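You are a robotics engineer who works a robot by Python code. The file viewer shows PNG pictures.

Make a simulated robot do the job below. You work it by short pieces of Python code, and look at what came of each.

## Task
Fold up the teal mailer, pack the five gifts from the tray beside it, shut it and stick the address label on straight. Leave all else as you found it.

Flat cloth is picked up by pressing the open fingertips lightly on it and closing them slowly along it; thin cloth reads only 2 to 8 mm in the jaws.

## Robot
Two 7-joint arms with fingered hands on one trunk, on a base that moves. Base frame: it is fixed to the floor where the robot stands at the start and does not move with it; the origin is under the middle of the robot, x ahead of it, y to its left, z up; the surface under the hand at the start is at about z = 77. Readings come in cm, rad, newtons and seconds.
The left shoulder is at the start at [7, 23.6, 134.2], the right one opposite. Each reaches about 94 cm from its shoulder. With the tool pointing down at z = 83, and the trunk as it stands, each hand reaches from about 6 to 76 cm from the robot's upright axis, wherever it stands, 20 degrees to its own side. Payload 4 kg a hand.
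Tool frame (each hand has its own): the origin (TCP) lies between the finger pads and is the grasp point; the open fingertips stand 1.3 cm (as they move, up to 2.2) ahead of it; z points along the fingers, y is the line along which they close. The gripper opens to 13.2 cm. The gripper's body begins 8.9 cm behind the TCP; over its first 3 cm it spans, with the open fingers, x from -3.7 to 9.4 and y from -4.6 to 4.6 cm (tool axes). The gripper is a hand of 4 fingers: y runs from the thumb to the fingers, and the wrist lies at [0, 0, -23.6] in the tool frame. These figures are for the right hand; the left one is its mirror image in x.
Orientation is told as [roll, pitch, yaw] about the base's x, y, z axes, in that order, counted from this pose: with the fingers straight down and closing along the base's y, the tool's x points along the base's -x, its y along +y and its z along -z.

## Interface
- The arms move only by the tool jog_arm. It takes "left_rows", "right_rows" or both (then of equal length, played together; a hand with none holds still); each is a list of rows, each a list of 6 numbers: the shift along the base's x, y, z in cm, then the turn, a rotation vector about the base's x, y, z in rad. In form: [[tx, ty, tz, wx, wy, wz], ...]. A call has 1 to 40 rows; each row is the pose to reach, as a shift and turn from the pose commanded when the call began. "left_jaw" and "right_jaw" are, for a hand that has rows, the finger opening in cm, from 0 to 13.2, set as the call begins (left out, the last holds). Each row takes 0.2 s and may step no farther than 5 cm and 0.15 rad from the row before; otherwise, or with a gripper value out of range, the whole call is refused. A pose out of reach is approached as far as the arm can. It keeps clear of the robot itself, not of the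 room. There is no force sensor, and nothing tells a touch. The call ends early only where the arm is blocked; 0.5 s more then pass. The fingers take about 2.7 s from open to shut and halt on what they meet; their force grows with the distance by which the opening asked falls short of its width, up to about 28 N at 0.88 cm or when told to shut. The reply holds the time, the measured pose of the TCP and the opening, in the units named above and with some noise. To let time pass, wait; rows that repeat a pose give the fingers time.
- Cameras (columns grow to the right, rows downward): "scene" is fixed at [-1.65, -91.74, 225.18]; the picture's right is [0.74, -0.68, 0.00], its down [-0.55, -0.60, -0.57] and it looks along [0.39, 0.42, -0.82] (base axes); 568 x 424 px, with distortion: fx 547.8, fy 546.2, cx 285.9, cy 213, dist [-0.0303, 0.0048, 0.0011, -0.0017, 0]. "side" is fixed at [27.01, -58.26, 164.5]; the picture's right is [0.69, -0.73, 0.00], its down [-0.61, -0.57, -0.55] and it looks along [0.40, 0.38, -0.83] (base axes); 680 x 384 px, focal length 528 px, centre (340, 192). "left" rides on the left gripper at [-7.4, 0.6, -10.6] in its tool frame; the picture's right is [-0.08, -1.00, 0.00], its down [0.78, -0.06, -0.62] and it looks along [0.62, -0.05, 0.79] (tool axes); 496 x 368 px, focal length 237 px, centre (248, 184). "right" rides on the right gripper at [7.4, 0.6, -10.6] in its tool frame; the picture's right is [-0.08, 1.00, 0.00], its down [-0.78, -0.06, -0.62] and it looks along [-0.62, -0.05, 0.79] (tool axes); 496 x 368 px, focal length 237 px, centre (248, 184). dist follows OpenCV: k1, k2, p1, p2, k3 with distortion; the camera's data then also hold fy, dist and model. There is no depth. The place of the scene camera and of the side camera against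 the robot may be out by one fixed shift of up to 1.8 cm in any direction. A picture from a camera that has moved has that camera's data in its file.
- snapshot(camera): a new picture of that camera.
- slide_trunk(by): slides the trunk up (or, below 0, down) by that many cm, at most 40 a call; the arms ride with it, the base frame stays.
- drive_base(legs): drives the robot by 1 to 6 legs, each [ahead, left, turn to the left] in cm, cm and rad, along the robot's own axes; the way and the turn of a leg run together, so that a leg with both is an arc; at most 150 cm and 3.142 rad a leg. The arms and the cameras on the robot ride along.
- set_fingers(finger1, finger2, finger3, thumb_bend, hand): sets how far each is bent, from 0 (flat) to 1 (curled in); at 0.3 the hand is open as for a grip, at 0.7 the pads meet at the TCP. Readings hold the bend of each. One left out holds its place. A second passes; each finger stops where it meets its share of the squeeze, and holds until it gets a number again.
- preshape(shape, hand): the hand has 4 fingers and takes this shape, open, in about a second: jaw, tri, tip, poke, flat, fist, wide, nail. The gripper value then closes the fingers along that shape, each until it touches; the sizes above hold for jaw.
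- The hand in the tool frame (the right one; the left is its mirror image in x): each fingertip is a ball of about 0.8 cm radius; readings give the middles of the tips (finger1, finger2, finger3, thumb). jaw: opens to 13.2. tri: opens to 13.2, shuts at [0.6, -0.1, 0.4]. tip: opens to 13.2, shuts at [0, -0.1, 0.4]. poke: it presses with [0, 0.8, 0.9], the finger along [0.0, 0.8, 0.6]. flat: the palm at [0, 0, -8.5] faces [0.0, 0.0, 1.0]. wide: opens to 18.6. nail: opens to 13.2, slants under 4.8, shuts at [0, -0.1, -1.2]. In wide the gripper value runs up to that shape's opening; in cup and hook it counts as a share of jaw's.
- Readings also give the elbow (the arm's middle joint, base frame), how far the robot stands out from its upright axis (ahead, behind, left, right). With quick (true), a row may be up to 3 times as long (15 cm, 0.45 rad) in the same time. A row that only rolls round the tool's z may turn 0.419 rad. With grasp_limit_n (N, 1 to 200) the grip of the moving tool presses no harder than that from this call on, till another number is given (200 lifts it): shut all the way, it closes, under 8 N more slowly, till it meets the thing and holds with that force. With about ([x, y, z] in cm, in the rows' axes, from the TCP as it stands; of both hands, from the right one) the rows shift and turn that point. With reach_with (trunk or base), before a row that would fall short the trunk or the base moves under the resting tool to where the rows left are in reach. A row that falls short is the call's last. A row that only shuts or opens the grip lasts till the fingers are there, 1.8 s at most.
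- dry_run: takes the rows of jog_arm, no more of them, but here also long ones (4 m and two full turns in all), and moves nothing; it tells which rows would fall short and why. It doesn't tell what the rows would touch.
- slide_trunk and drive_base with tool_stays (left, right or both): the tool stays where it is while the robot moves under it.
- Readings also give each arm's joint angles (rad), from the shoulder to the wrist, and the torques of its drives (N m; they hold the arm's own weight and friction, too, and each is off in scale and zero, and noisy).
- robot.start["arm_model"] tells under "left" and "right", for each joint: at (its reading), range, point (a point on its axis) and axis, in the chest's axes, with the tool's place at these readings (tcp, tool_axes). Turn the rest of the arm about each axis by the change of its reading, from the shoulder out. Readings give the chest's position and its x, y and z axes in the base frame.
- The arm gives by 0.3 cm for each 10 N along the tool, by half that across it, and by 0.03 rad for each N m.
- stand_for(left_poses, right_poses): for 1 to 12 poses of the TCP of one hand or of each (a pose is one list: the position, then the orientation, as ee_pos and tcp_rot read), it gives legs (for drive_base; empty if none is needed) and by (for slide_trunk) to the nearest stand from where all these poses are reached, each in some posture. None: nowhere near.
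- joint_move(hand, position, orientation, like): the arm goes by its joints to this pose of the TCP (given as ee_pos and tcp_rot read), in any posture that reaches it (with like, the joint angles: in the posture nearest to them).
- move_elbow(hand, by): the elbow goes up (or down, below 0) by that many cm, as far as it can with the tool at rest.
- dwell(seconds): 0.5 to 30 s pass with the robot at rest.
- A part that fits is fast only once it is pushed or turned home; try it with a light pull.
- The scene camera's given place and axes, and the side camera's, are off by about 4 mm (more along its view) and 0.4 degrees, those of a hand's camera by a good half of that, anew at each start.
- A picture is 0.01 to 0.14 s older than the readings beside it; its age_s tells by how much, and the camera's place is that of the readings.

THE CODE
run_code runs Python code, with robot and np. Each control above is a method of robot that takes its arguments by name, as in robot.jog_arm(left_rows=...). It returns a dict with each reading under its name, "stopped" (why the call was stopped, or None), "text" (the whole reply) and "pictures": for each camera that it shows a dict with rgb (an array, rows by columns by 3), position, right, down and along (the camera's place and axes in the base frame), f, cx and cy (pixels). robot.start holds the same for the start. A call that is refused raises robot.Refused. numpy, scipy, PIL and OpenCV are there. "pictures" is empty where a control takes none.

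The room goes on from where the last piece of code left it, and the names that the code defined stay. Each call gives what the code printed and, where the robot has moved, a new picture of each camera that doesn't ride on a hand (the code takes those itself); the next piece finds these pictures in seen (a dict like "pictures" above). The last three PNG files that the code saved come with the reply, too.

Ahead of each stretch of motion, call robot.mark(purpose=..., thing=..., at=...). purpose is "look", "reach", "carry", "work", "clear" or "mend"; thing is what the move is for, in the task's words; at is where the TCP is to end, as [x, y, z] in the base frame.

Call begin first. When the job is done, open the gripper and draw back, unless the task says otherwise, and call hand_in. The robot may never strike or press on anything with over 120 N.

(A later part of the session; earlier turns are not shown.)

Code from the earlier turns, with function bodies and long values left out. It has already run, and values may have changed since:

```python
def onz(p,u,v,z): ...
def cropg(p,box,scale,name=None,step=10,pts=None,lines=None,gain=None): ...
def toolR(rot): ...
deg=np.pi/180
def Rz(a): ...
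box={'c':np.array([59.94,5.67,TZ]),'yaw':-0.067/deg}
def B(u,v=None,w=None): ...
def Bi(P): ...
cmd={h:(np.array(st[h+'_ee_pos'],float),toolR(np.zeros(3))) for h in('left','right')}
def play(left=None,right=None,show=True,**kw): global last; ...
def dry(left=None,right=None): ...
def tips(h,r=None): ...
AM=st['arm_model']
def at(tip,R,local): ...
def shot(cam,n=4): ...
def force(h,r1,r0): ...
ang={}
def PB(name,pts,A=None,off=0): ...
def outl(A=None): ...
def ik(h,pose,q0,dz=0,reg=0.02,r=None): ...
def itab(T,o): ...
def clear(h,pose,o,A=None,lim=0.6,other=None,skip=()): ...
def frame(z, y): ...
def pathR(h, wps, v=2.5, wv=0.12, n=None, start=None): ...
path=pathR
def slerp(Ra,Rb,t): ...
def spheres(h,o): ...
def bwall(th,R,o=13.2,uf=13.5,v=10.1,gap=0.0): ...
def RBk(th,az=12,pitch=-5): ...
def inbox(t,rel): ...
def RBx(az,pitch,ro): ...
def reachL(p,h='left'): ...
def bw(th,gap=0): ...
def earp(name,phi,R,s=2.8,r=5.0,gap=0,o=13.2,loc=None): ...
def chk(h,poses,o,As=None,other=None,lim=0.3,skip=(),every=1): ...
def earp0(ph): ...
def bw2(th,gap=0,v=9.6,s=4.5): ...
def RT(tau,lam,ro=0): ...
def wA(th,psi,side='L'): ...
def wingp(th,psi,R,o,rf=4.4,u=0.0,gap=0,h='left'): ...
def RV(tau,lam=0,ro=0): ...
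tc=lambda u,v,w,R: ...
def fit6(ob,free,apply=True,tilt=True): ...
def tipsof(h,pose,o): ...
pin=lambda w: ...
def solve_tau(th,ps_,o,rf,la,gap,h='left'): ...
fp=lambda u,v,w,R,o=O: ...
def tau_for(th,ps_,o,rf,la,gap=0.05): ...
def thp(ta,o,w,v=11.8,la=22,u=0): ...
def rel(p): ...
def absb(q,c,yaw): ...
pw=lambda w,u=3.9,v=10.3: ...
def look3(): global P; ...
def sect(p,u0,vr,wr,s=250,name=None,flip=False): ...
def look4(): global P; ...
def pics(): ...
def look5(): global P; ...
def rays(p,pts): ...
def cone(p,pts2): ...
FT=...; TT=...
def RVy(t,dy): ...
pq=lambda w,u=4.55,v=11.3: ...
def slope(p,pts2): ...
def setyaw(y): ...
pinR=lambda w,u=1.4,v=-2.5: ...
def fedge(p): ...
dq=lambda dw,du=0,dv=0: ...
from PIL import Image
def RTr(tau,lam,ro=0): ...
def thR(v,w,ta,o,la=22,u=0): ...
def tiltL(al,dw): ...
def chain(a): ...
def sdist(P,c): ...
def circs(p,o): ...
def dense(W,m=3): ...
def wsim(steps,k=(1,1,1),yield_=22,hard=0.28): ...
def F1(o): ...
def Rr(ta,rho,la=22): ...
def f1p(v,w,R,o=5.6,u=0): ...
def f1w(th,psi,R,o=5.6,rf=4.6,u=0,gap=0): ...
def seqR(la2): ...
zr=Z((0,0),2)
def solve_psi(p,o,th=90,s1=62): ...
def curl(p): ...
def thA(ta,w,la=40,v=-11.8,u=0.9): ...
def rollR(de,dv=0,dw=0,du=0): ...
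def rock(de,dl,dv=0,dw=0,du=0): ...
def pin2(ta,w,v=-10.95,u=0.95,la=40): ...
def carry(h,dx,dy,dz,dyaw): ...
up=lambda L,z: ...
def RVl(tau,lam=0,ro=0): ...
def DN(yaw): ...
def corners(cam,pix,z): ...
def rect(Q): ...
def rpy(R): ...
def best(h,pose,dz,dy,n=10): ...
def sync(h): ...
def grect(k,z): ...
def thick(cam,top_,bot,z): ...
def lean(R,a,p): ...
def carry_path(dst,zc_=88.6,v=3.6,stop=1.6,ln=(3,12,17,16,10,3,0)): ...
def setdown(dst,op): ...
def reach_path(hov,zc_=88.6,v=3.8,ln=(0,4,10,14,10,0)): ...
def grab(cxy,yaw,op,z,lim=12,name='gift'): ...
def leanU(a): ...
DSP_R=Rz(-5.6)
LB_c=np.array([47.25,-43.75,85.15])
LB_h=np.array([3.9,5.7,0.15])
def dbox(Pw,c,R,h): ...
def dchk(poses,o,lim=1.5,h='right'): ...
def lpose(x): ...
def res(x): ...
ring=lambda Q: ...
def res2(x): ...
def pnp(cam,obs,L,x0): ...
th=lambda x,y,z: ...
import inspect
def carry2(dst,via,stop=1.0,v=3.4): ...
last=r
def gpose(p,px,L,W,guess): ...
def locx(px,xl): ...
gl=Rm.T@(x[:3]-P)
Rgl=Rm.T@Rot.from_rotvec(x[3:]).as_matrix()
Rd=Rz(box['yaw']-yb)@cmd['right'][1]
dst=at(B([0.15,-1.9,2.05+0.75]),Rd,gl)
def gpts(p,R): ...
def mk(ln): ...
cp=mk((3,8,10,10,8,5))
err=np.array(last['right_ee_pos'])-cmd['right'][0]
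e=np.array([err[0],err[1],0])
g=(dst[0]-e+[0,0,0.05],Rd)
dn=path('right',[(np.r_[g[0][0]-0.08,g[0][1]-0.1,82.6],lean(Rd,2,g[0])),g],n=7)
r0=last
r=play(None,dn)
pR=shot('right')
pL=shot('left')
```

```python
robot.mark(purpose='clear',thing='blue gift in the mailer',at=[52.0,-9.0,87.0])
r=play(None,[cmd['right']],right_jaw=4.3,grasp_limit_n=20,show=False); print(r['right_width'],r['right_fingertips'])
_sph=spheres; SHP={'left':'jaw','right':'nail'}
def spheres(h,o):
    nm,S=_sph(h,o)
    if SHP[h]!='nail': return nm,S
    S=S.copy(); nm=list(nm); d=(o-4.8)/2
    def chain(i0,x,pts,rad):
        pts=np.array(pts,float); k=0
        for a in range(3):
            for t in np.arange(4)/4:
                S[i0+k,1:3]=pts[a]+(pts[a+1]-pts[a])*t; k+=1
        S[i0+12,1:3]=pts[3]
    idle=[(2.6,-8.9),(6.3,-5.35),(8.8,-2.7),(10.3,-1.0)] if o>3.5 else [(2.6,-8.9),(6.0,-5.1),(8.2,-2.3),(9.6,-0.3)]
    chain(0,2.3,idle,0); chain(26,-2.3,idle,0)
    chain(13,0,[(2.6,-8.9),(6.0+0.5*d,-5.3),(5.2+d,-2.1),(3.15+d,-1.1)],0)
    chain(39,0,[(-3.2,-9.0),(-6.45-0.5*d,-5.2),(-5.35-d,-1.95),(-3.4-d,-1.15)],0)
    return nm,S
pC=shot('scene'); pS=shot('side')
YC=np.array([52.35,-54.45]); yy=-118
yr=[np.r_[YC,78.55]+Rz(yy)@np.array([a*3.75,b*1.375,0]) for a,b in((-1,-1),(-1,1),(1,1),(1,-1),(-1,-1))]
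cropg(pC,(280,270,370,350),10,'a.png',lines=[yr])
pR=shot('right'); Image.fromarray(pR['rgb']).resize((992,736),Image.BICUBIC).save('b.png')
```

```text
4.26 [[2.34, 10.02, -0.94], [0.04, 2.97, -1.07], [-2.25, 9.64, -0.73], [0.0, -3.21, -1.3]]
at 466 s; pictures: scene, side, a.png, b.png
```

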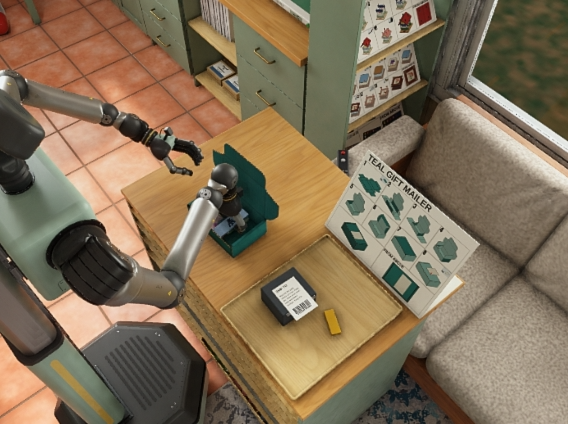

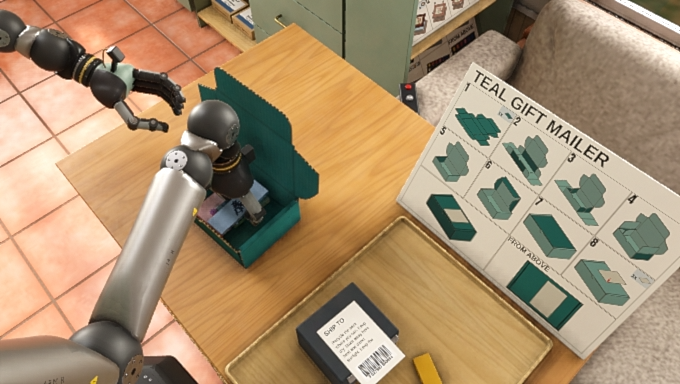

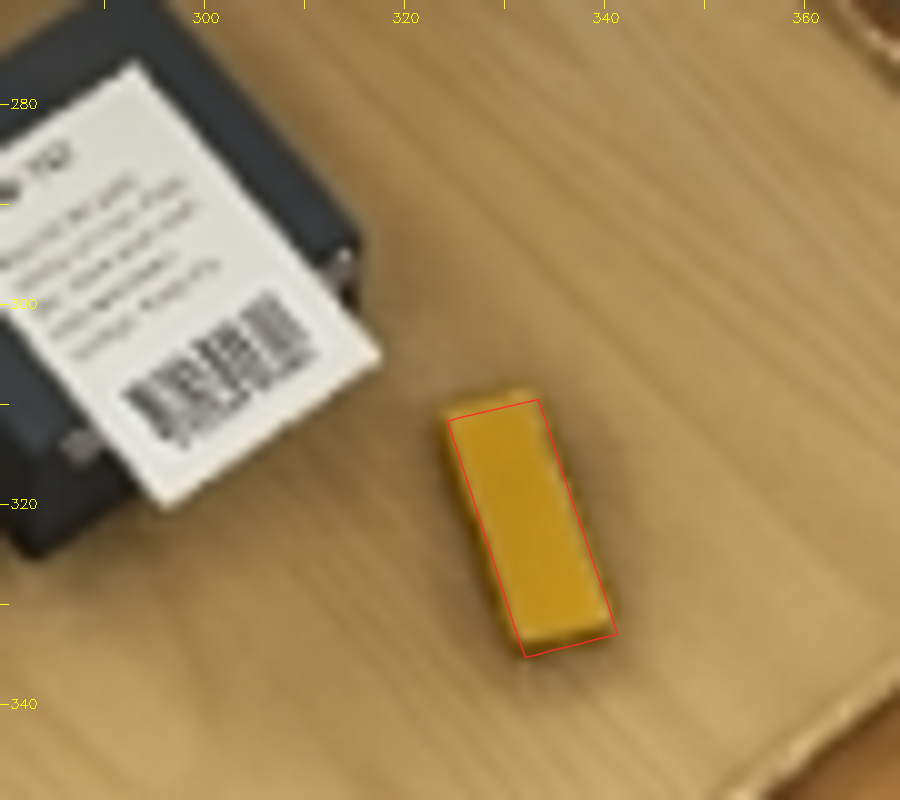

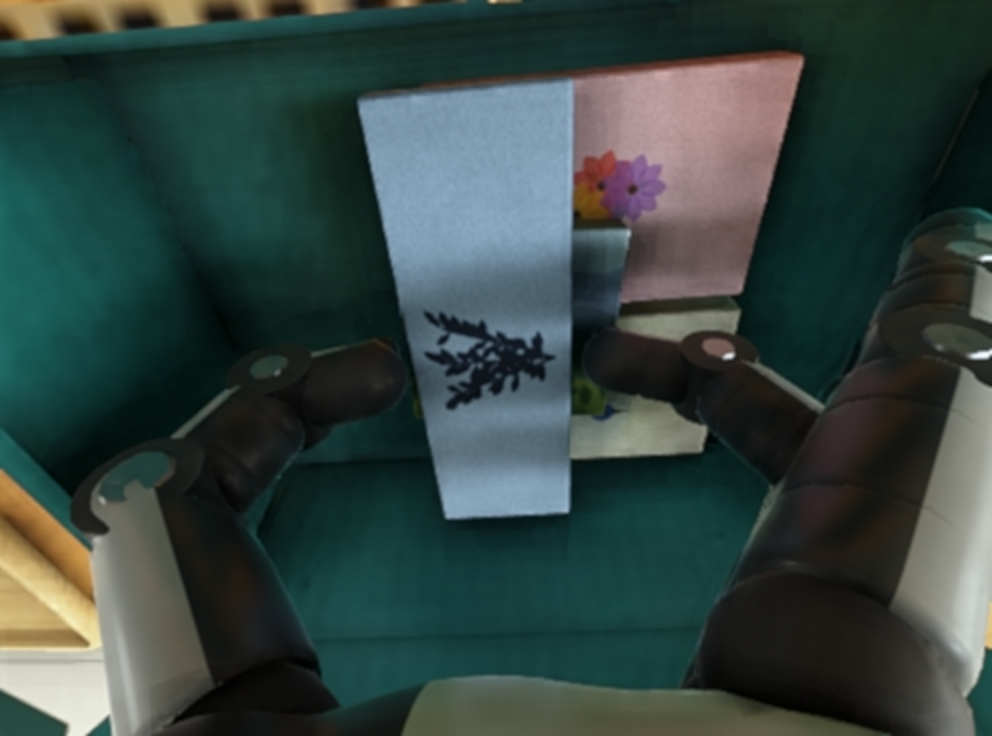

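```python
x,e=gpose(pR,[zr(*q) for q in ((359,101),(573,81),(570,513),(444,519))],11.93,3.95,[52.3,-9,80,0,0,0.03]); print('blue top',Bi(x[:3]),np.degrees(x[3:]),e); BLU=x
p0,R0_=cmd['right']; y0=box['yaw']
W=[((52.0,-9.0,83.0),y0,2),((51.5,-11.0,86.2),y0,7),((50.8,-20,87.3),y0-3,9),((50.8,-31,87.8),-25,10),((52.0,-43,87.9),-75,10),((53.0,-52.5,86.9),-112,7),((52.7,-54.6,83.5),-118,1),((52.35,-54.45,80.3),-118,0)]
rp=pathR('right',[(np.array(p,float),lean(DN(y),a,p)) for p,y,a in W],v=3.6,wv=0.135); print(len(rp))
dry(None,rp); dchk(rp+[(np.r_[YC,77.3],DN(-118))],4.0,lim=1.6); chk('right',rp[:14],4.3,lim=1.2)
```

```text
blue top [ 0.285 -1.79   3.189] [-0.094 -4.064  1.471] 1.0794963800858852
26
every row is in reach
right fingertips at the last pose, as now bent (base frame): [[62.5, -56.9, 81.2], [55.2, -55.7, 81.3], [60.1, -60.9, 81.0], [49.7, -52.8, 81.5]]
Traceback (most recent call last):
  File "code52", line 4, in spheres
    nm,S=_sph(h,o); s=1 if h=='right' else -1
         ~~~~^^^^^
  File "code52", line 4, in spheres
    nm,S=_sph(h,o); s=1 if h=='right' else -1
         ~~~~^^^^^
  File "code52", line 4, in spheres
    nm,S=_sph(h,o); s=1 if h=='right' else -1
         ~~~~^^^^^
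RecursionError: maximum recursion depth exceeded
at 466 s; pictures: scene, side
```

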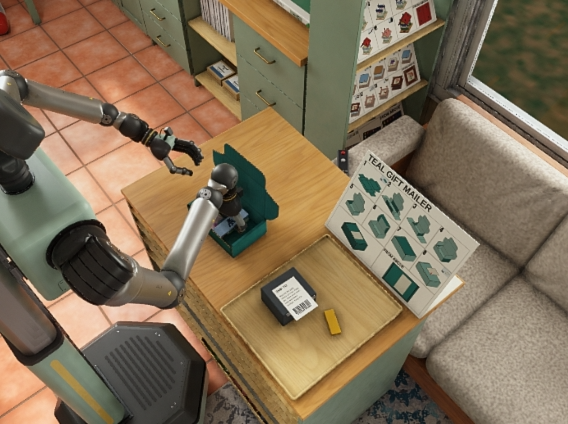

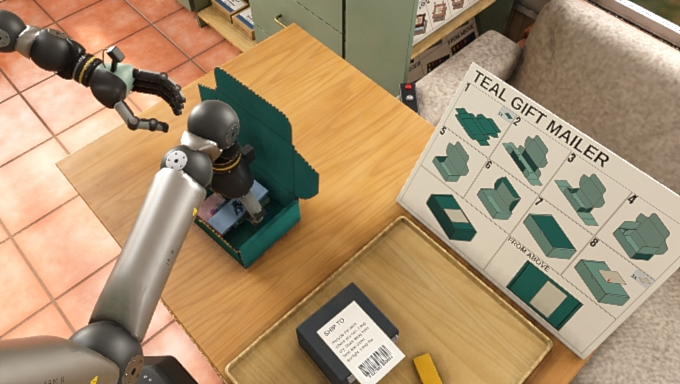

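```python
import linecache
def spheres(h,o):
    s=1 if h=='right' else -1; out=[]
    def chain(nm,x,J,rs):
        J=np.array(J,float)
        for j,part in enumerate(('prox','mid','dist')):
            for t in np.linspace(0,1,5)[:-1]:
                q=J[j]*(1-t)+J[j+1]*t; out.append((nm+part,x,q[0],q[1],rs[j]*(1-t)+rs[j+1]*t))
        out.append((nm+'tip',x,J[3][0],J[3][1],rs[3]))
    if SHP[h]=='nail':
        d=(o-4.8)/2
        idle=[(2.6,-8.9),(6.3,-5.35),(8.8,-2.7),(10.3,-1.0)] if o>3.5 else [(2.6,-8.9),(6.0,-5.1),(8.2,-2.3),(9.6,-0.3)]
        F=[idle,[(2.6,-8.9),(6.0+0.5*d,-5.3),(5.2+d,-2.1),(3.15+d,-1.1)],idle]; T=[(-3.2,-9.0),(-6.45-0.5*d,-5.2),(-5.35-d,-1.95),(-3.4-d,-1.15)]
    else: F=[itab(FT,o)]*3; T=itab(TT,o)
    for i,x_ in enumerate((2.3,0,-2.3)): chain('f%d'%(i+1),x_*s,F[i],(1.1,1.05,0.88,0.8))
    chain('th',0,T,(1.25,1.15,0.95,0.87))
    for x_ in(-1.6,1.6):
        for y_ in(-2.3,0,2.3):
            for z_ in(-10.8,-13): out.append(('body',x_,y_,z_,2.3))
    out+=[('body',0,0,-16,3.8),('wrist',0,0,-19,4),('wrist',0,0,-23.6,5.3),('cam',7.6*s,0.6,-11.2,2.1),('cam',5.5*s,0.6,-13,1.2),('body',-3.2*s,2.5,-11.5,1.4),('stub',-4.8*s,1,-12.2,1.4),('stub',-4.8*s,1,-13.6,1.4)]
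    return [a[0] for a in out],np.array([a[1:] for a in out],float)
print(spheres('left',4.0)[1][[4,12,43,51]])
dchk(rp+[(np.r_[YC,77.3],DN(-118))],4.0,lim=1.8); chk('right',rp[:14],4.3,lim=1.2)
```

```text
[[-2.3    4.93  -4.494  1.05 ]
 [-2.3    2.774  0.506  0.8  ]
 [ 0.    -5.388 -4.337  1.15 ]
 [ 0.    -2.961  0.42   0.87 ]]
23 [ 52.7 -54.6  83.2] {'thmid/label': 1.6}
24 [ 52.4 -54.5  81.1] {'thmid/label': 1.2}
25 [ 52.4 -54.4  80.3] {'thmid/label': 0.9}
26 [ 52.4 -54.4  77.3] {'body/label': 1.3}
0 [ 0.  -1.9  3.1] {'f1tip/eFL': 1.14, 'f3tip/eBL': 1.17, 'f1dist/iL': 1.15, 'f1tip/iL': 0.8, 'f3dist/iL': 1.18, 'f3tip/iL': 0.82, 'thmid/sR': 1.2, 'thmid/iR': 1.2}
1 [-0.  -1.9  5.2] {'f1tip/sL': 0.95, 'f3tip/sL': 0.92, 'f1tip/iL': 0.88, 'f3tip/iL': 0.88}
2 [-0.4 -3.   8.3] {}
3 [-0.8 -5.3  9.5] {}
4 [-1.2 -8.4  9.9] {}
5 [ -1.5 -11.9  10.1] {}
6 [ -1.6 -15.1  10.3] {}
7 [ -1.7 -18.6  10.5] {}
8 [ -1.8 -21.8  10.6] {}
9 [ -1.8 -24.3  10.7] {}
10 [ -1.8 -26.4  10.7] {}
11 [ -1.8 -28.1  10.8] {}
12 [ -1.6 -29.7  10.8] {}
13 [ -1.5 -31.2  10.8] {}
at 466 s; pictures: none, as the robot has not moved
```

```python
W=[((52.0,-9.0,83.0),y0,2),((51.5,-11.0,86.2),y0,7),((50.8,-20,87.3),y0-3,9),((50.8,-31,87.8),-25,10),((52.2,-43,87.9),-75,10),((53.4,-52.7,86.9),-112,7),((53.1,-54.9,83.5),-118,1),((52.7,-54.7,80.0),-118,0)]
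rp=pathR('right',[(np.array(p,float),lean(DN(y),a,p)) for p,y,a in W],v=3.6,wv=0.135); dchk(rp,4.0,lim=1.6)
robot.mark(purpose='reach',thing='yellow gift',at=[52.35,-54.45,77.4])
r=play(None,rp[:3],show=False) if False else None
r=play(None,rp); print(r['right_width'],r['right_fingertips'])
pR=shot('right'); Image.fromarray(pR['rgb']).resize((992,736),Image.BICUBIC).save('a.png')
```

```text
24 [ 52.8 -54.8  80.8] {'thmid/label': 1.3}
25 [ 52.7 -54.7  80. ] {'thmid/label': 1.1}
right pos [ 53.07 -54.69  79.91] err [ 0.37  0.01 -0.09] roterr [-0.    -0.002  0.006] w 4.26 box [ -0.2  -47.65   2.81]
   q [0.387, 0.286, 0.244, 1.328, 0.73, -1.848, -0.569] tau [15.58, 8.31, 3.07, 6.49, 0.18, -0.35, -0.07]
['clock: 472.7', "right joints allow a turn about the tool's z of: [4.014, -3.84]"]
4.26 [[2.32, 10.17, -1.23], [0.04, 2.97, -1.07], [-2.32, 10.18, -1.15], [0.0, -3.14, -1.29]]
at 473 s; pictures: scene, side, a.png
```

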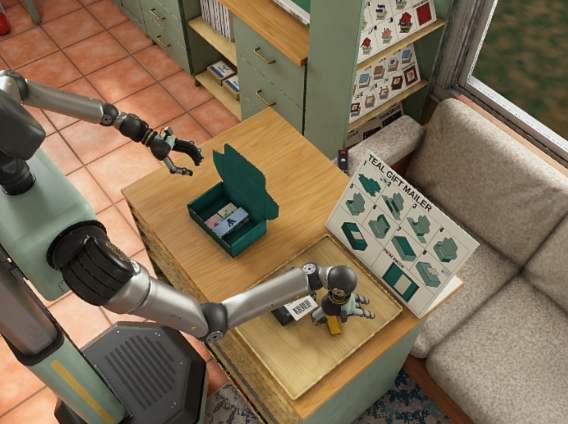

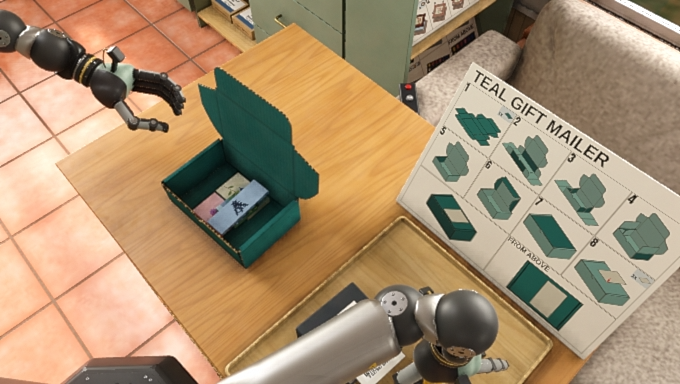

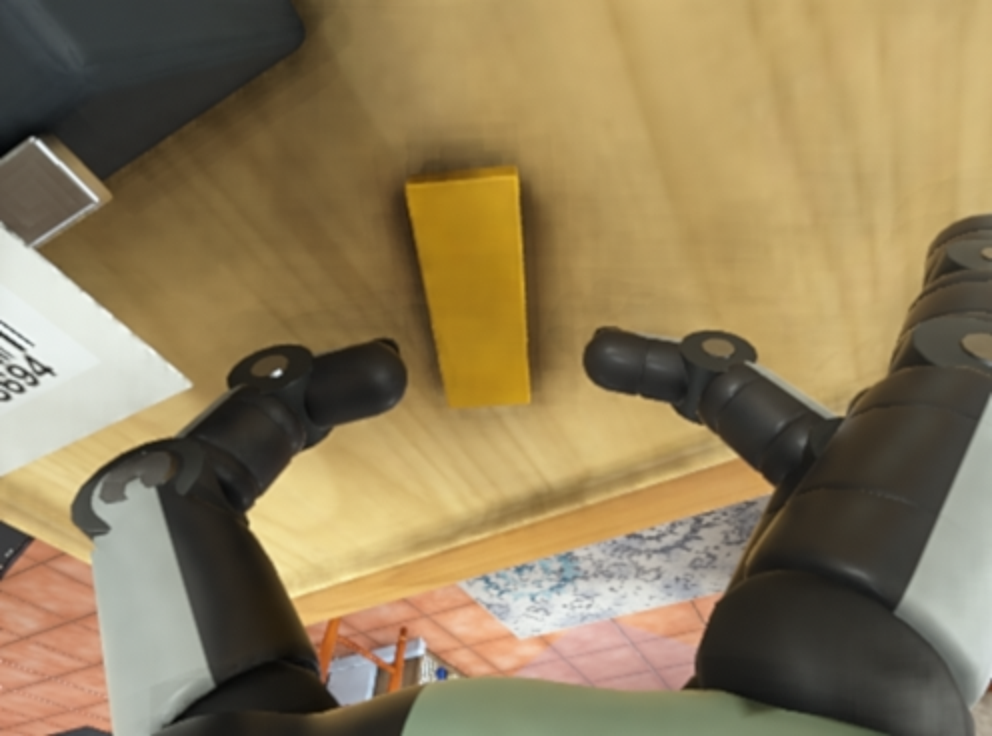

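```python
Rl3=pR
C=[onz(pR,*zr(*pt),78.5) for pt in ((406,185),(518,173),(530,403),(449,406))]
cy=np.mean(C,0); ax=(C[2]+C[3]-C[0]-C[1]); yy=np.degrees(np.arctan2(ax[1],ax[0])); print(np.round(C,2),cy,yy,np.linalg.norm(ax)/2,np.linalg.norm(C[1]+C[2]-C[0]-C[3])/2)
err=np.array(last['right_ee_pos'])-cmd['right'][0]
Rq=DN(yy+0.3); g=(np.r_[cy[:2]+(Rq@[0,0.1,0])[:2]-err[:2],77.35],Rq); dchk([g],4.3)
r0=last
r=play(None,path('right',[(np.r_[g[0][:2],78.6],Rq),g],n=5)); print(force('right',r,r0).round(1)); print(r['right_width'],r['right_fingertips']); print(tips('right'))
pR=shot('right'); Rl4=pR; Image.fromarray(pR['rgb']).resize((992,736),Image.BICUBIC).save('a.png')
```

```text
[[ 53.14 -50.42  78.5 ]
 [ 55.61 -51.63  78.5 ]
 [ 52.18 -58.3   78.5 ]
 [ 49.78 -56.96  78.5 ]] [ 52.679 -54.327  78.5  ] -117.22803841293904 7.433929962069997 2.7512276676393532
0 [ 52.4 -54.4  77.4] {'body/label': 1.3}
right pos [ 52.63 -54.36  77.17] err [ 0.23  0.02 -0.18] roterr [ 0.004 -0.001  0.004] w 4.26 box [ -0.64 -47.31   0.07]
   q [0.379, 0.243, 0.284, 1.288, 0.714, -1.773, -0.597] tau [15.12, 7.73, 2.01, 6.86, 0.2, -0.35, 0.04]
['clock: 474.0', "right joints allow a turn about the tool's z of: [4.014, -4.014]"]
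[-0.8 -0.6  0.9]
4.26 [[2.32, 10.17, -1.23], [0.04, 2.97, -1.07], [-2.32, 10.18, -1.15], [0.0, -3.14, -1.29]]
[[ 62.756 -56.864  78.399]
 [ 55.3   -55.664  78.237]
 [ 60.68  -61.013  78.301]
 [ 49.824 -52.954  78.463]]
at 474 s; pictures: scene, side, a.png
```

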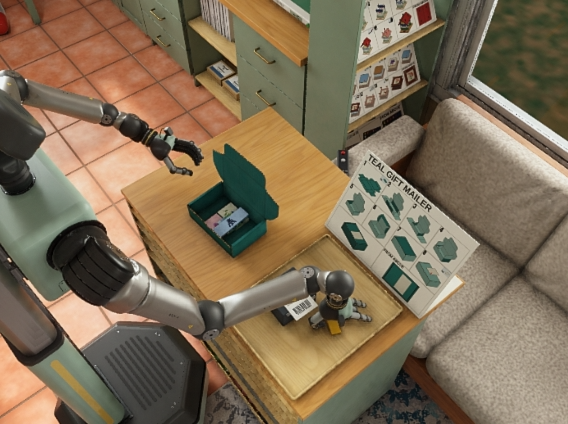

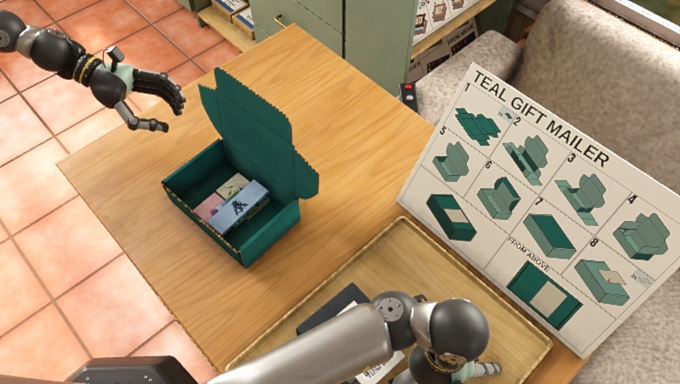

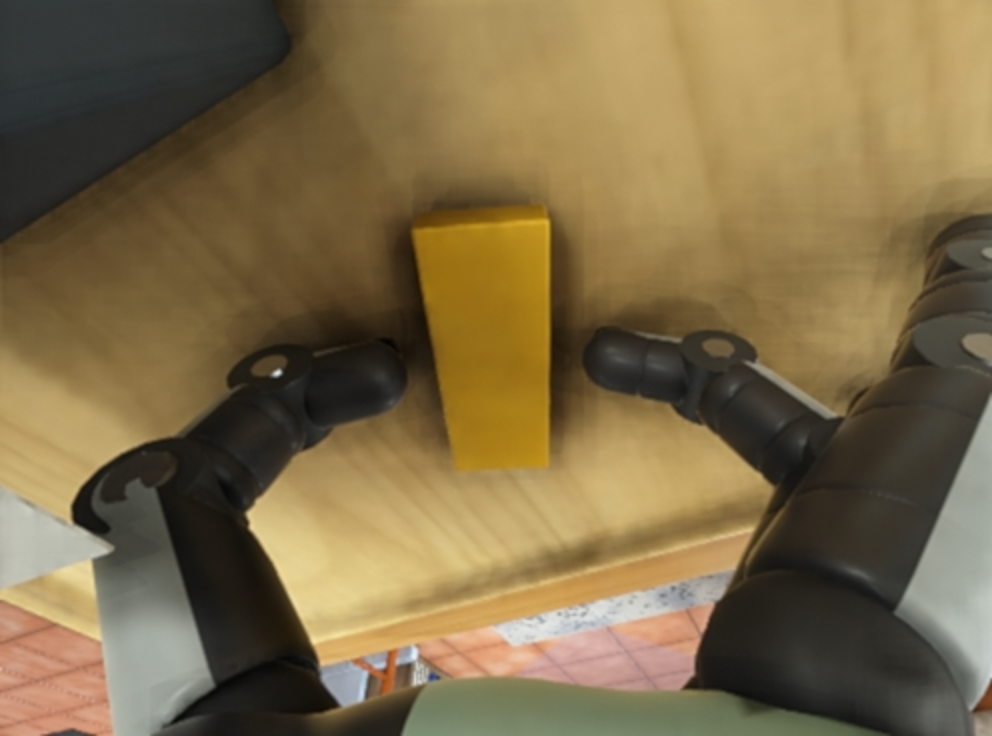

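```python
r0=last
r=play(None,[cmd['right']],right_jaw=0,grasp_limit_n=6); print(force('right',r,r0).round(1)); print(r['right_width'],r['right_fingertips'])
w0=r['right_width']
if 2.0<w0<3.2:
    robot.mark(purpose='carry',thing='yellow gift into the mailer',at=[52.3,-8.8,80.4])
    p0,R0_=cmd['right']
    r=play(None,[(p0+[0.15*z,-0.1*z,z],R0_) for z in (0.5,1.2,2.0)]); print(r['right_width'],r['right_fingertips'])
pR=shot('right'); Rl5=pR; Image.fromarray(pR['rgb']).resize((992,736),Image.BICUBIC).save('a.png')
```

```text
right pos [ 52.61 -54.39  77.19] err [ 0.21 -0.01 -0.16] roterr [ 0.002 -0.     0.004] w 2.45 box [ -0.66 -47.34   0.09]
   q [0.379, 0.244, 0.284, 1.288, 0.714, -1.773, -0.597] tau [15.47, 6.91, 2.34, 6.41, 0.21, -0.51, -0.03]
['clock: 475.5', "right joints allow a turn about the tool's z of: [4.014, -4.014]"]
[-0.4 -0.9  0.4]
2.45 [[2.25, 10.01, -0.94], [0.02, 1.91, -1.14], [-2.27, 9.94, -0.97], [0.08, -2.27, -1.36]]
right pos [ 52.89 -54.56  79.24] err [ 0.19  0.02 -0.11] roterr [ 0.002 -0.     0.004] w 2.36 box [ -0.38 -47.52   2.14]
   q [0.386, 0.274, 0.255, 1.319, 0.714, -1.829, -0.576] tau [16.01, 7.39, 2.45, 6.19, 0.15, -0.41, 0.05]
['clock: 476.8', "right joints allow a turn about the tool's z of: [4.014, -4.014]"]
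2.36 [[2.27, 8.82, -0.08], [0.07, 1.73, -1.09], [-2.37, 8.45, 0.05], [0.08, -2.27, -1.36]]
at 477 s; pictures: scene, side, a.png
```

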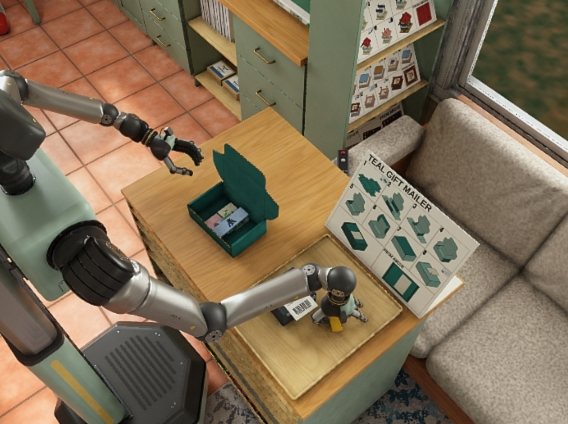

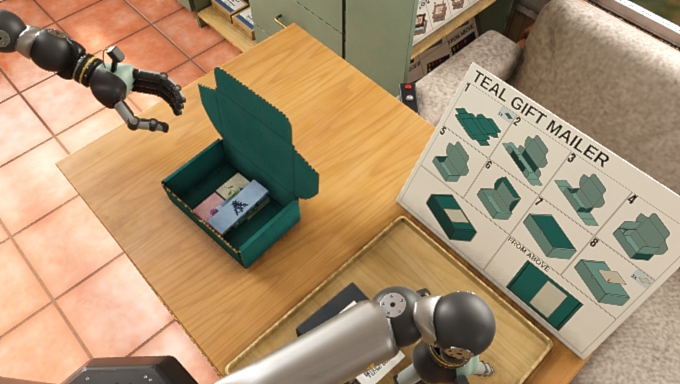

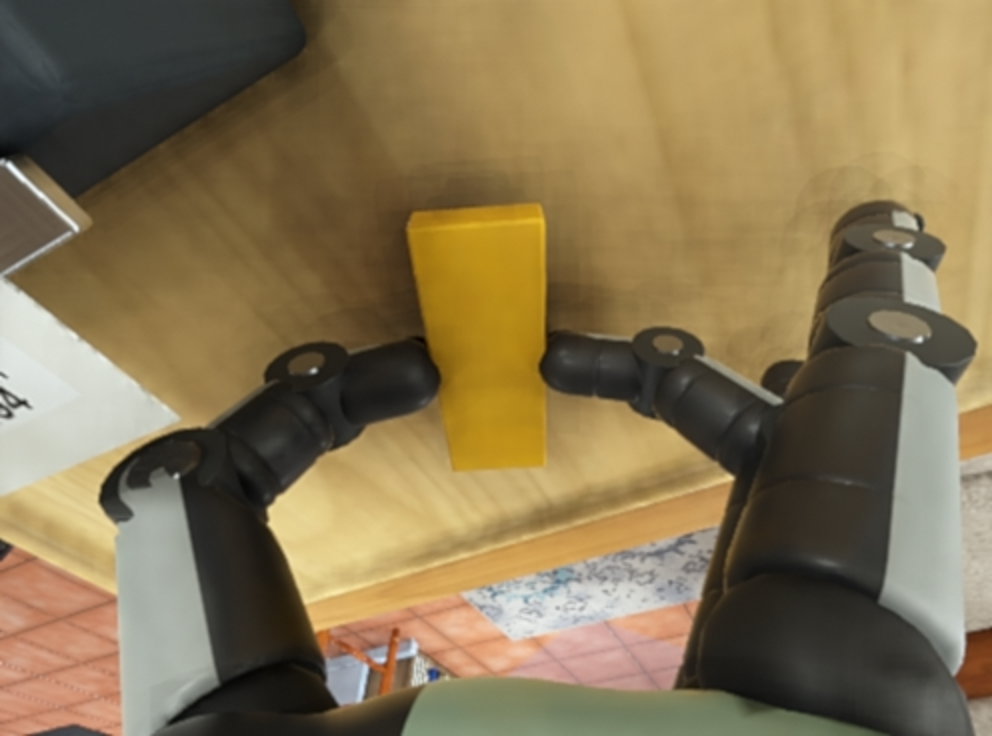

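```python
P=np.array(last['right_ee_pos']); Rm=toolR(last['right_tcp_rot'])
x,e=gpose(pR,[zr(*q) for q in ((408,226),(545,219),(545,466),(453,470))],7.43,2.75,[52.9,-54.5,80.5,0,0,-2.05])
gl=Rm.T@(x[:3]-P); print(x[:3],np.degrees(x[3:]),e,gl)
Rd=DN(box['yaw']); dst=(B([0.25,-1.65,3.1])+[0,0,-0.15],Rd); print(dst[0])
W=[((53.3,-54.9,83.5),-117,1),((53.5,-52.7,86.9),-112,7),((52.3,-43,88.2),-75,10),((50.8,-31,88.0),-25,10),((50.8,-20,87.4),y0-3,9),((51.6,-11.0,86.0),y0,7),((52.0,-8.9,83.3),y0,2),((dst[0][0]-0.25,dst[0][1]-0.05,dst[0][2]+0.9),y0,0)]
cp=pathR('right',[(np.array(p,float),lean(DN(y),a,p)) for p,y,a in W],v=3.4,wv=0.13); print(len(cp))
d=dry(None,cp); dchk(cp,2.4,lim=1.3); chk('right',cp[-14:]+[dst],2.4,lim=1.0)
print([round(dbox(np.array([p+R@[a,b,0] for a in(-3.8,0,3.8) for b in(-1.6,1.3)]),LB_c,DSP_R,LB_h).min(),1) for p,R in cp[:16]])
```

```text
[ 52.772 -54.456  80.501] [   0.025   -0.703 -117.354] 0.29760284412262195 [ 0.043 -0.154 -1.261]
[52.281 -8.69  80.05 ]
25
every row is in reach
right fingertips at the last pose, as now bent (base frame): [[49.7, 0.1, 81.0], [52.2, -6.8, 82.0], [54.3, -0.1, 80.8], [52.3, -10.9, 82.2]]
0 [ -1.4 -31.   11.1] {}
1 [ -1.6 -29.4  11. ] {}
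2 [ -1.8 -27.7  11. ] {}
3 [ -1.8 -25.8  10.9] {}
4 [ -1.8 -23.6  10.9] {}
5 [ -1.7 -20.8  10.8] {}
6 [ -1.7 -17.3  10.6] {}
7 [ -1.6 -13.9  10.4] {}
8 [ -1.4 -10.5  10.1] {}
9 [-1.  -7.1  9.7] {}
10 [-0.5 -4.2  9. ] {}
11 [-0.1 -2.   6.7] {}
12 [-0.  -1.7  4.6] {}
13 [-0.  -1.7  3.8] {}
14 [ 0.2 -1.6  2.9] {}
[5.6, 4.1, 3.1, 2.7, 2.4, 2.3, 2.3, 2.3, 2.3, 2.3, 2.5, 2.7, 2.7, 3.4, 4.2, 6.0]
at 477 s; pictures: scene, side
```

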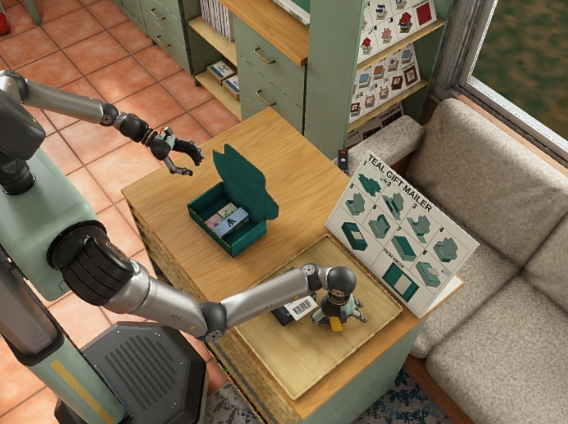

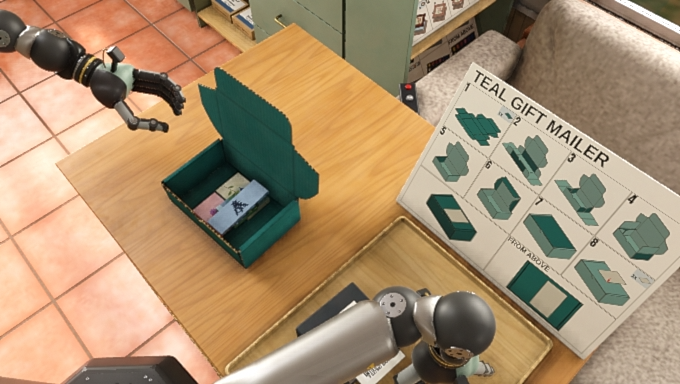

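```python
robot.mark(purpose='carry',thing='yellow gift into the mailer',at=[float(v) for v in dst[0]])
r=play(None,cp); print(r['right_width'],r['right_fingertips'])
pR=shot('right'); Image.fromarray(pR['rgb']).resize((992,736),Image.BICUBIC).save('a.png')
pL=shot('left'); cropg(pL,(240,10,460,180),4,'b.png');
```

```text
right pos [52.34 -8.41 80.86] err [ 0.31  0.33 -0.09] roterr [0.002 0.003 0.002] w 2.32 box [ 0.32 -1.37  3.76]
   q [0.328, -0.106, -0.473, 1.56, 0.239, -1.899, -1.347] tau [14.37, -7.26, 1.86, 6.75, 0.28, -0.5, 0.03]
['clock: 482.7', "right joints allow a turn about the tool's z of: [4.887, -0.349]"]
2.32 [[2.26, 8.51, 0.09], [0.07, 1.73, -1.09], [-2.27, 8.25, 0.23], [0.08, -2.27, -1.36]]
at 483 s; pictures: scene, side, a.png, b.png
```

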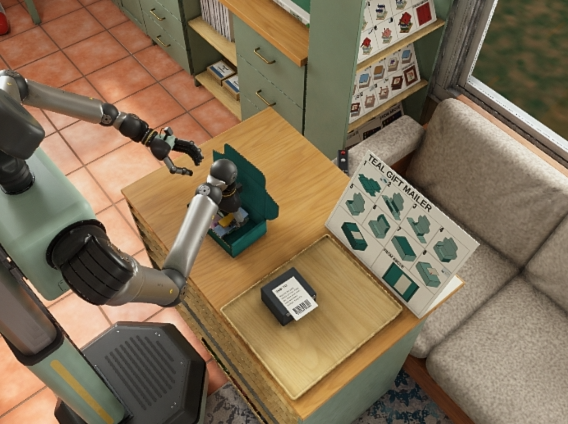

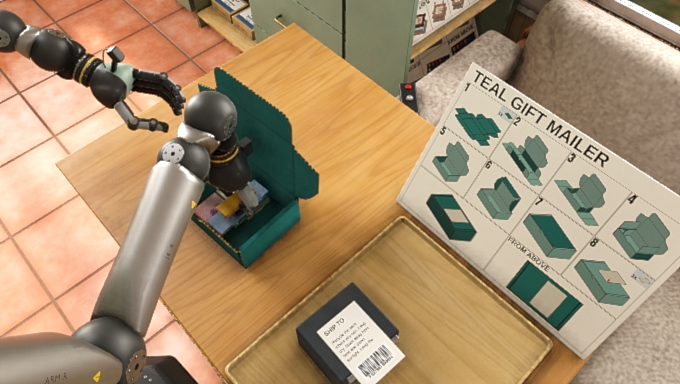

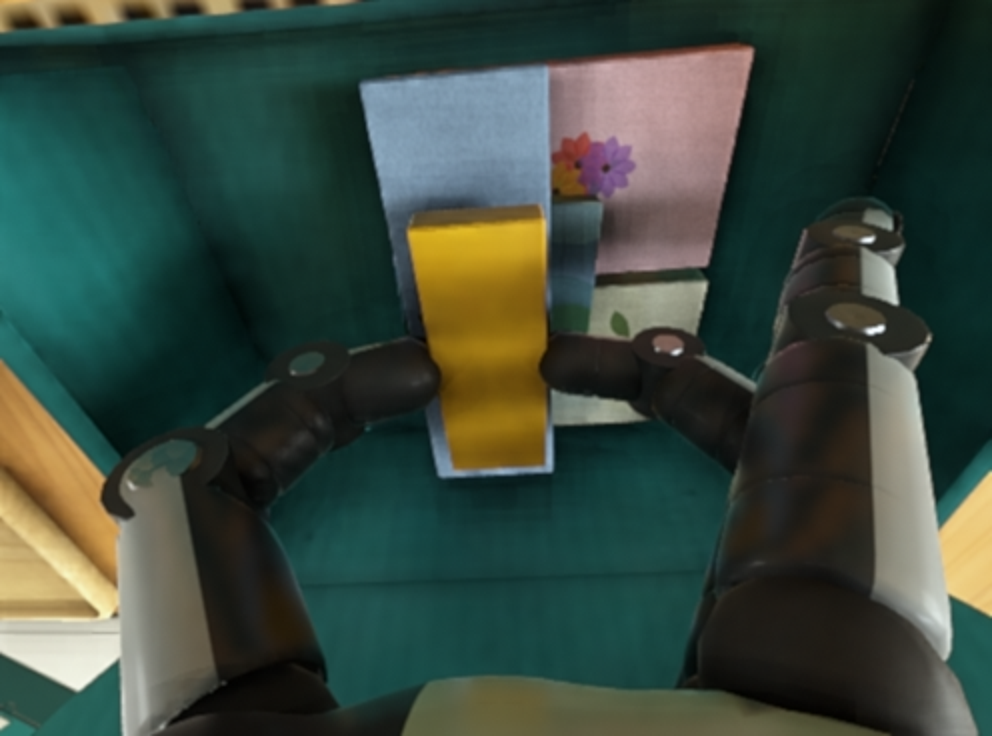

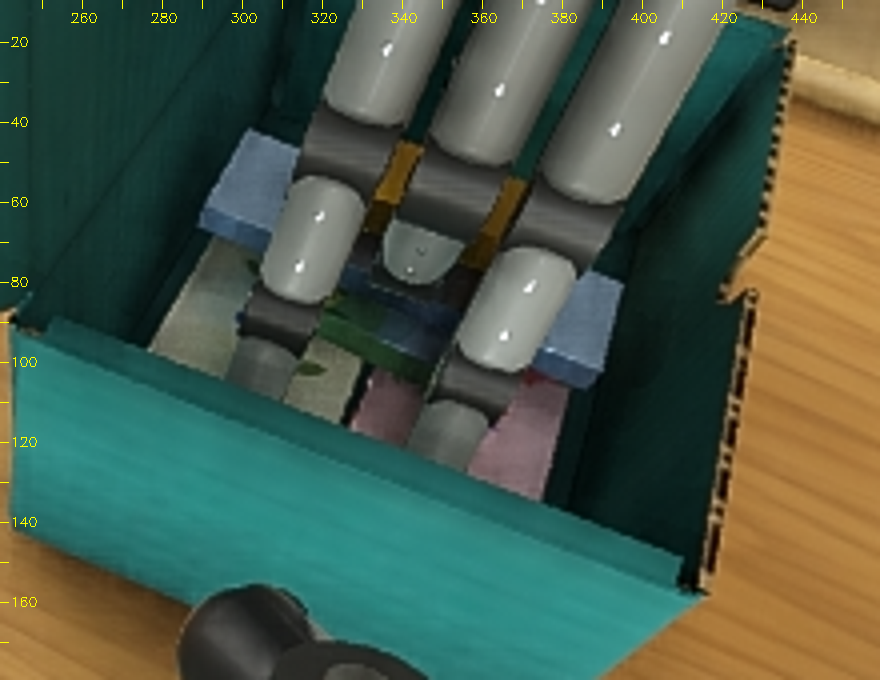

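```python
g=(cmd['right'][0]+[0,-0.2,-0.85],cmd['right'][1]); r0=last
r=play(None,path('right',[g],n=3)); f=force('right',r,r0); print(f.round(1))
err=np.array(r['right_ee_pos'])-g[0]
if f[2]<1.5 and err[2]<0.0:
    g=(g[0]+[0,0,-0.25],g[1]); r=play(None,[g]); print(force('right',r,r0).round(1))
robot.mark(purpose='clear',thing='yellow gift in the mailer',at=[52.0,-9.0,88.0])
r=play(None,[g],right_jaw=3.9,grasp_limit_n=20); print(r['right_width'],r['right_fingertips'])
pR=shot('right'); Image.fromarray(pR['rgb']).resize((992,736),Image.BICUBIC).save('a.png')
```

```text
right pos [52.23 -8.7  80.04] err [ 0.2   0.24 -0.06] roterr [0.002 0.003 0.003] w 2.31 box [ 0.2  -1.66  2.94]
   q [0.316, -0.105, -0.466, 1.552, 0.236, -1.878, -1.353] tau [14.39, -6.51, 1.86, 6.93, 0.2, -0.42, 0.04]
['clock: 483.6', "right joints allow a turn about the tool's z of: [4.887, -0.524]"]
[-0.5  0.8  0.2]
right pos [52.27 -8.74 79.94] err [0.24 0.2  0.09] roterr [0.002 0.003 0.002] w 2.32 box [ 0.24 -1.7   2.84]
   q [0.314, -0.105, -0.466, 1.548, 0.236, -1.873, -1.353] tau [13.19, -7.14, 2.08, 5.73, 0.17, -0.35, -0.03]
['clock: 484.1', "right joints allow a turn about the tool's z of: [4.887, -0.524]"]
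[-0.5 -0.5  3.1]
right pos [52.29 -8.72 79.7 ] err [ 0.26  0.22 -0.15] roterr [0.002 0.003 0.002] w 3.95 box [ 0.26 -1.68  2.6 ]
   q [0.314, -0.105, -0.464, 1.545, 0.234, -1.869, -1.353] tau [14.68, -7.02, 1.92, 6.6, 0.27, -0.46, -0.01]
['clock: 486.0', "right joints allow a turn about the tool's z of: [4.887, -0.524]"]
3.95 [[2.31, 10.06, -1.13], [0.01, 2.8, -1.1], [-2.28, 10.29, -1.23], [0.01, -2.98, -1.18]]
at 486 s; pictures: scene, side, a.png
```

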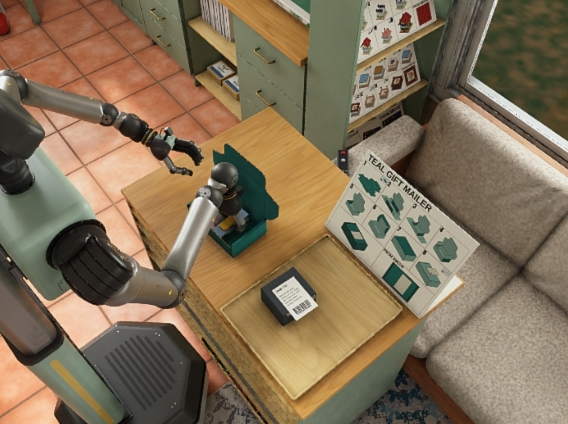

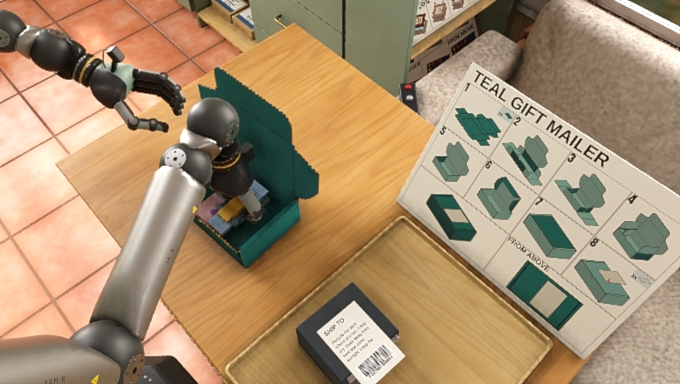

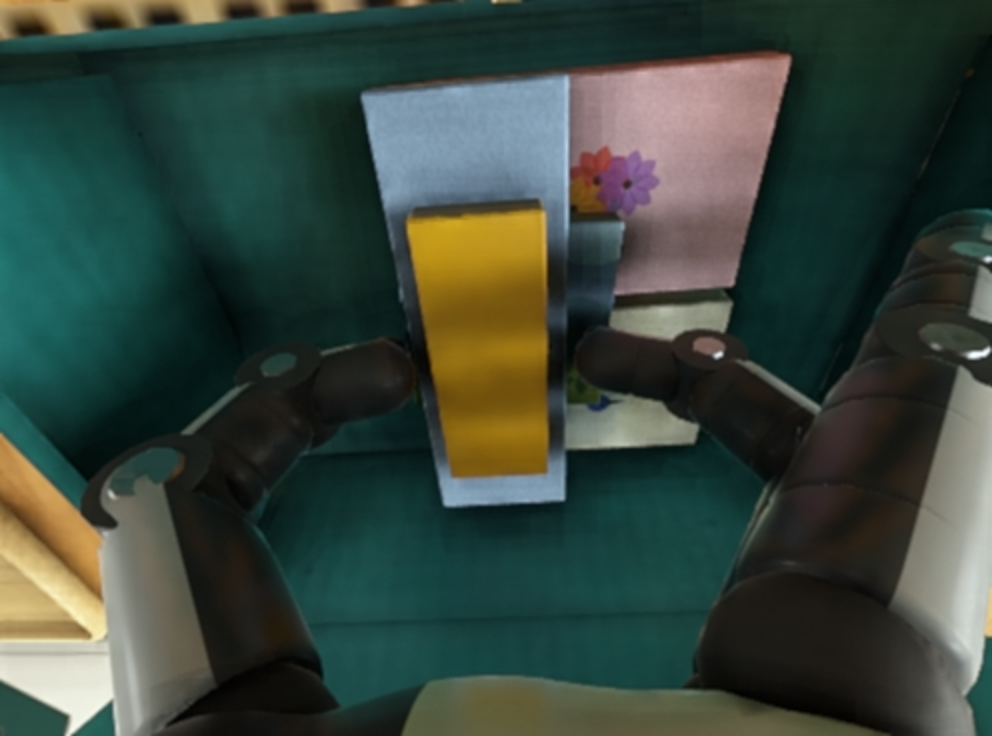

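```python
def pframe(name,a,b,A):
    P=PB(name,[(a,b),(a+1,b),(a,b+1)],A); ea=P[1]-P[0]; eb=P[2]-P[0]; return P[0],ea,eb,np.cross(ea,eb)
PL=np.array([0,-0.05,0.45])
def AA(**k): A=dict(ang); A.update(k); return A
def tuckL(tau,lead=0,t=15,r=2.9,v=7.3,back=0,A=None):
    A=dict(A or ang); A['tuck']=tau
    p,ea,eb,n=pframe('tuck',26.85+r,v,A)
    A['tuck']=tau+lead; _,ea,eb,n=pframe('tuck',26.85+r,v,A)
    R=frame(-np.cos(t*deg)*eb-np.sin(t*deg)*ea,-n); q=at(B(p),R,PL); return (q[0]-back*R[:,2],R)
def flap(h,phi,lid,lead=0,p_=45,hh=9.2,r=3.3,back=0,A=None):
    s=1 if h=='left' else -1; nm='dL' if s>0 else 'dR'
    A=dict(A or ang); A[nm]=phi; A['lid']=lid
    p,ea,eb,n=pframe(nm,13.45+hh,s*(9.65+r),A); er=s*eb
    z0=-(np.cos(p_*deg)*er+np.sin(p_*deg)*ea); y0_=-n
    z=np.cos(lead*deg)*z0+np.sin(lead*deg)*y0_; y=np.cos(lead*deg)*y0_-np.sin(lead*deg)*z0
    R=frame(z,y); q=at(B(p),R,PL); return (q[0]-back*R[:,2],R)
print(PB('lid',[(13.45,0),(26.85,0)],ang))
qL=np.array(last['left_joint angles']); qR=np.array(last['right_joint angles'])
print('range',np.round(AM['left']['range'],2).tolist())
SHP['right']='jaw'
for tau,ld in((0,0),(30,10),(60,5),(105,0)):
    ps=tuckL(tau,ld); qL,e,el=ik('left',ps,qL); print('tuck',tau,Bi(ps[0]).round(1),qL.round(2),round(e,2),el.round(0),clear('left',ps,0.3,AA(tuck=tau),0.8))
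qL=np.array(last['left_joint angles']); qR=np.array([0.9,0.9,-1.2,1.6,0,0,2.0])
for phi,lid,ld in((0,-3.3,15),(30,-3.3,10),(60,-3.3,-5),(95,-3.3,-25),(95,25,-25),(93,50,-25)):
    A=AA(tuck=60,dL=phi,dR=phi,lid=lid)
    pl=flap('left',phi,lid,ld); pr=flap('right',phi,lid,ld)
    qL,e,el=ik('left',pl,qL); print('L',phi,lid,Bi(pl[0]).round(1),'z',pl[1][:,2].round(2),qL.round(2),round(e,2),el.round(0),{k:v for k,v in clear('left',pl,0.3,A,0.8,other=('right',pr,0.3)).items() if not k.endswith('/dL')})
    qR,e,el=ik('right',pr,qR); print('R',phi,lid,Bi(pr[0]).round(1),qR.round(2),round(e,2),el.round(0))
```

```text
[[ 7.262  0.     6.641]
 [ 8.732  0.    19.96 ]]
range [[-1.15, 2.97], [-0.4, 2.57], [-2.57, 2.57], [0.03, 2.51], [-1.47, 1.47], [-2.01, 2.01], [-3.0, 3.0]]
tuck 0 [ 9.1  7.7 23. ] [ 1.27  0.78 -1.61  1.37 -0.37  0.85  2.64] 0.0 [ 33.  41. 119.] {'f3dist/lid': 0.65, 'f3tip/lid': 0.3, 'f1dist/tuck': 0.45, 'f1tip/tuck': 0.1, 'f2dist/tuck': 0.45, 'f2tip/tuck': 0.1, 'f3dist/tuck': 0.45, 'f3tip/tuck': 0.1, 'thdist/tuck': 0.38, 'thtip/tuck': 0.13}
tuck 30 [ 7.5  7.7 22.7] [ 1.23  0.91 -1.68  1.61 -0.1   0.62  2.07] 0.0 [ 29.  44. 119.] {'f3tip/lid': 0.72, 'f1dist/tuck': 0.03, 'f1tip/tuck': -0.3, 'f2dist/tuck': 0.41, 'f2tip/tuck': 0.08, 'f3dist/tuck': 0.8, 'f3tip/tuck': 0.47, 'thdist/tuck': 0.38, 'thtip/tuck': 0.11}
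tuck 60 [ 6.3  7.7 21.8] [ 1.17  0.94 -1.73  1.67  0.1   0.55  1.67] 0.0 [ 28.  45. 117.] {'f3tip/lid': 0.51, 'f1dist/tuck': 0.24, 'f1tip/tuck': -0.1, 'f2dist/tuck': 0.44, 'f2tip/tuck': 0.09, 'f3dist/tuck': 0.63, 'f3tip/tuck': 0.29, 'thdist/tuck': 0.38, 'thtip/tuck': 0.12}
tuck 105 [ 5.7  7.7 19.6] [ 1.06  0.87 -1.81  1.55  0.44  0.63  1.04] 0.0 [ 28.  44. 114.] {'f3dist/lid': 0.65, 'f3tip/lid': 0.3, 'f1dist/tuck': 0.45, 'f1tip/tuck': 0.1, 'f2dist/tuck': 0.45, 'f2tip/tuck': 0.1, 'f3dist/tuck': 0.45, 'f3tip/tuck': 0.1, 'thdist/tuck': 0.38, 'thtip/tuck': 0.13}
L 0 -3.3 [ 8.2 13.3 16.1] z [ 0.2  -0.68 -0.71] [ 1.39  0.89 -1.66  1.66 -0.68  0.24  2.55] 0.0 [ 31.  44. 122.] {}
R 0 -3.3 [  8.2 -13.3  16.1] [ 1.19  0.89 -1.37  1.52 -0.87  0.33  2.32] 0.0 [ 29. -53. 120.]
L 30 -3.3 [ 6.5 12.8 16.3] z [ 0.43 -0.5  -0.75] [ 1.14  0.93 -1.35  1.94 -0.8  -0.3   2.98] 0.0 [ 28.  45. 118.] {}
R 30 -3.3 [  6.5 -12.8  16.3] [ 1.03  0.99 -1.21  1.87 -0.8  -0.15  2.82] 0.0 [ 26. -56. 119.]
L 60 -3.3 [ 5.2 11.5 16.4] z [ 0.5  -0.41 -0.76] [ 0.39  0.36 -0.21  1.96 -1.47 -0.87  3.  ] 1.09 [22. 30. 98.] {}
R 60 -3.3 [  5.2 -11.5  16.4] [ 0.44  0.52 -0.25  1.91 -1.43 -0.66  3.  ] 0.0 [ 22. -45. 102.]
L 95 -3.3 [ 4.7  9.6 16.5] z [ 0.61 -0.35 -0.71] [ 0.2  -0.1   0.07  2.03 -1.47 -1.28  3.  ] 0.39 [17. 15. 94.] {'f1tip/lid': 0.71}
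R 95 -3.3 [ 4.7 -9.6 16.5] [ 0.2   0.05  0.12  2.01 -1.47 -1.06  3.  ] 0.88 [ 17. -31.  95.]
L 95 25 [ 0.4  9.6 14.1] z [ 0.88 -0.34 -0.34] [-0.42 -0.32  0.02  2.17 -0.44 -0.62  1.56] 0.0 [-4.  8. 96.] {'f1tip/lid': 0.71}
R 95 25 [ 0.4 -9.6 14.1] [-0.33 -0.22  0.2   2.14 -0.72 -0.58  1.83] 0.0 [ -2. -22.  95.]
L 93 50 [-2.1  9.7 10.5] z [ 0.93 -0.36  0.05] [-0.48 -0.21  0.06  1.87 -0.53  0.14  1.34] 0.0 [-6. 12. 96.] {'f1tip/lid': 0.71, 'f3dist/oL': 0.57, 'f3tip/oL': 0.7, 'f3dist/sL': 0.56, 'f3tip/sL': 0.54, 'f3dist/iL': 0.62, 'f3tip/iL': 0.54}
R 93 50 [-2.1 -9.7 10.5] [-0.42 -0.19  0.23  1.83 -0.73  0.15  1.42] 0.0 [ -4. -23.  96.]
at 486 s; pictures: none, as the robot has not moved
```

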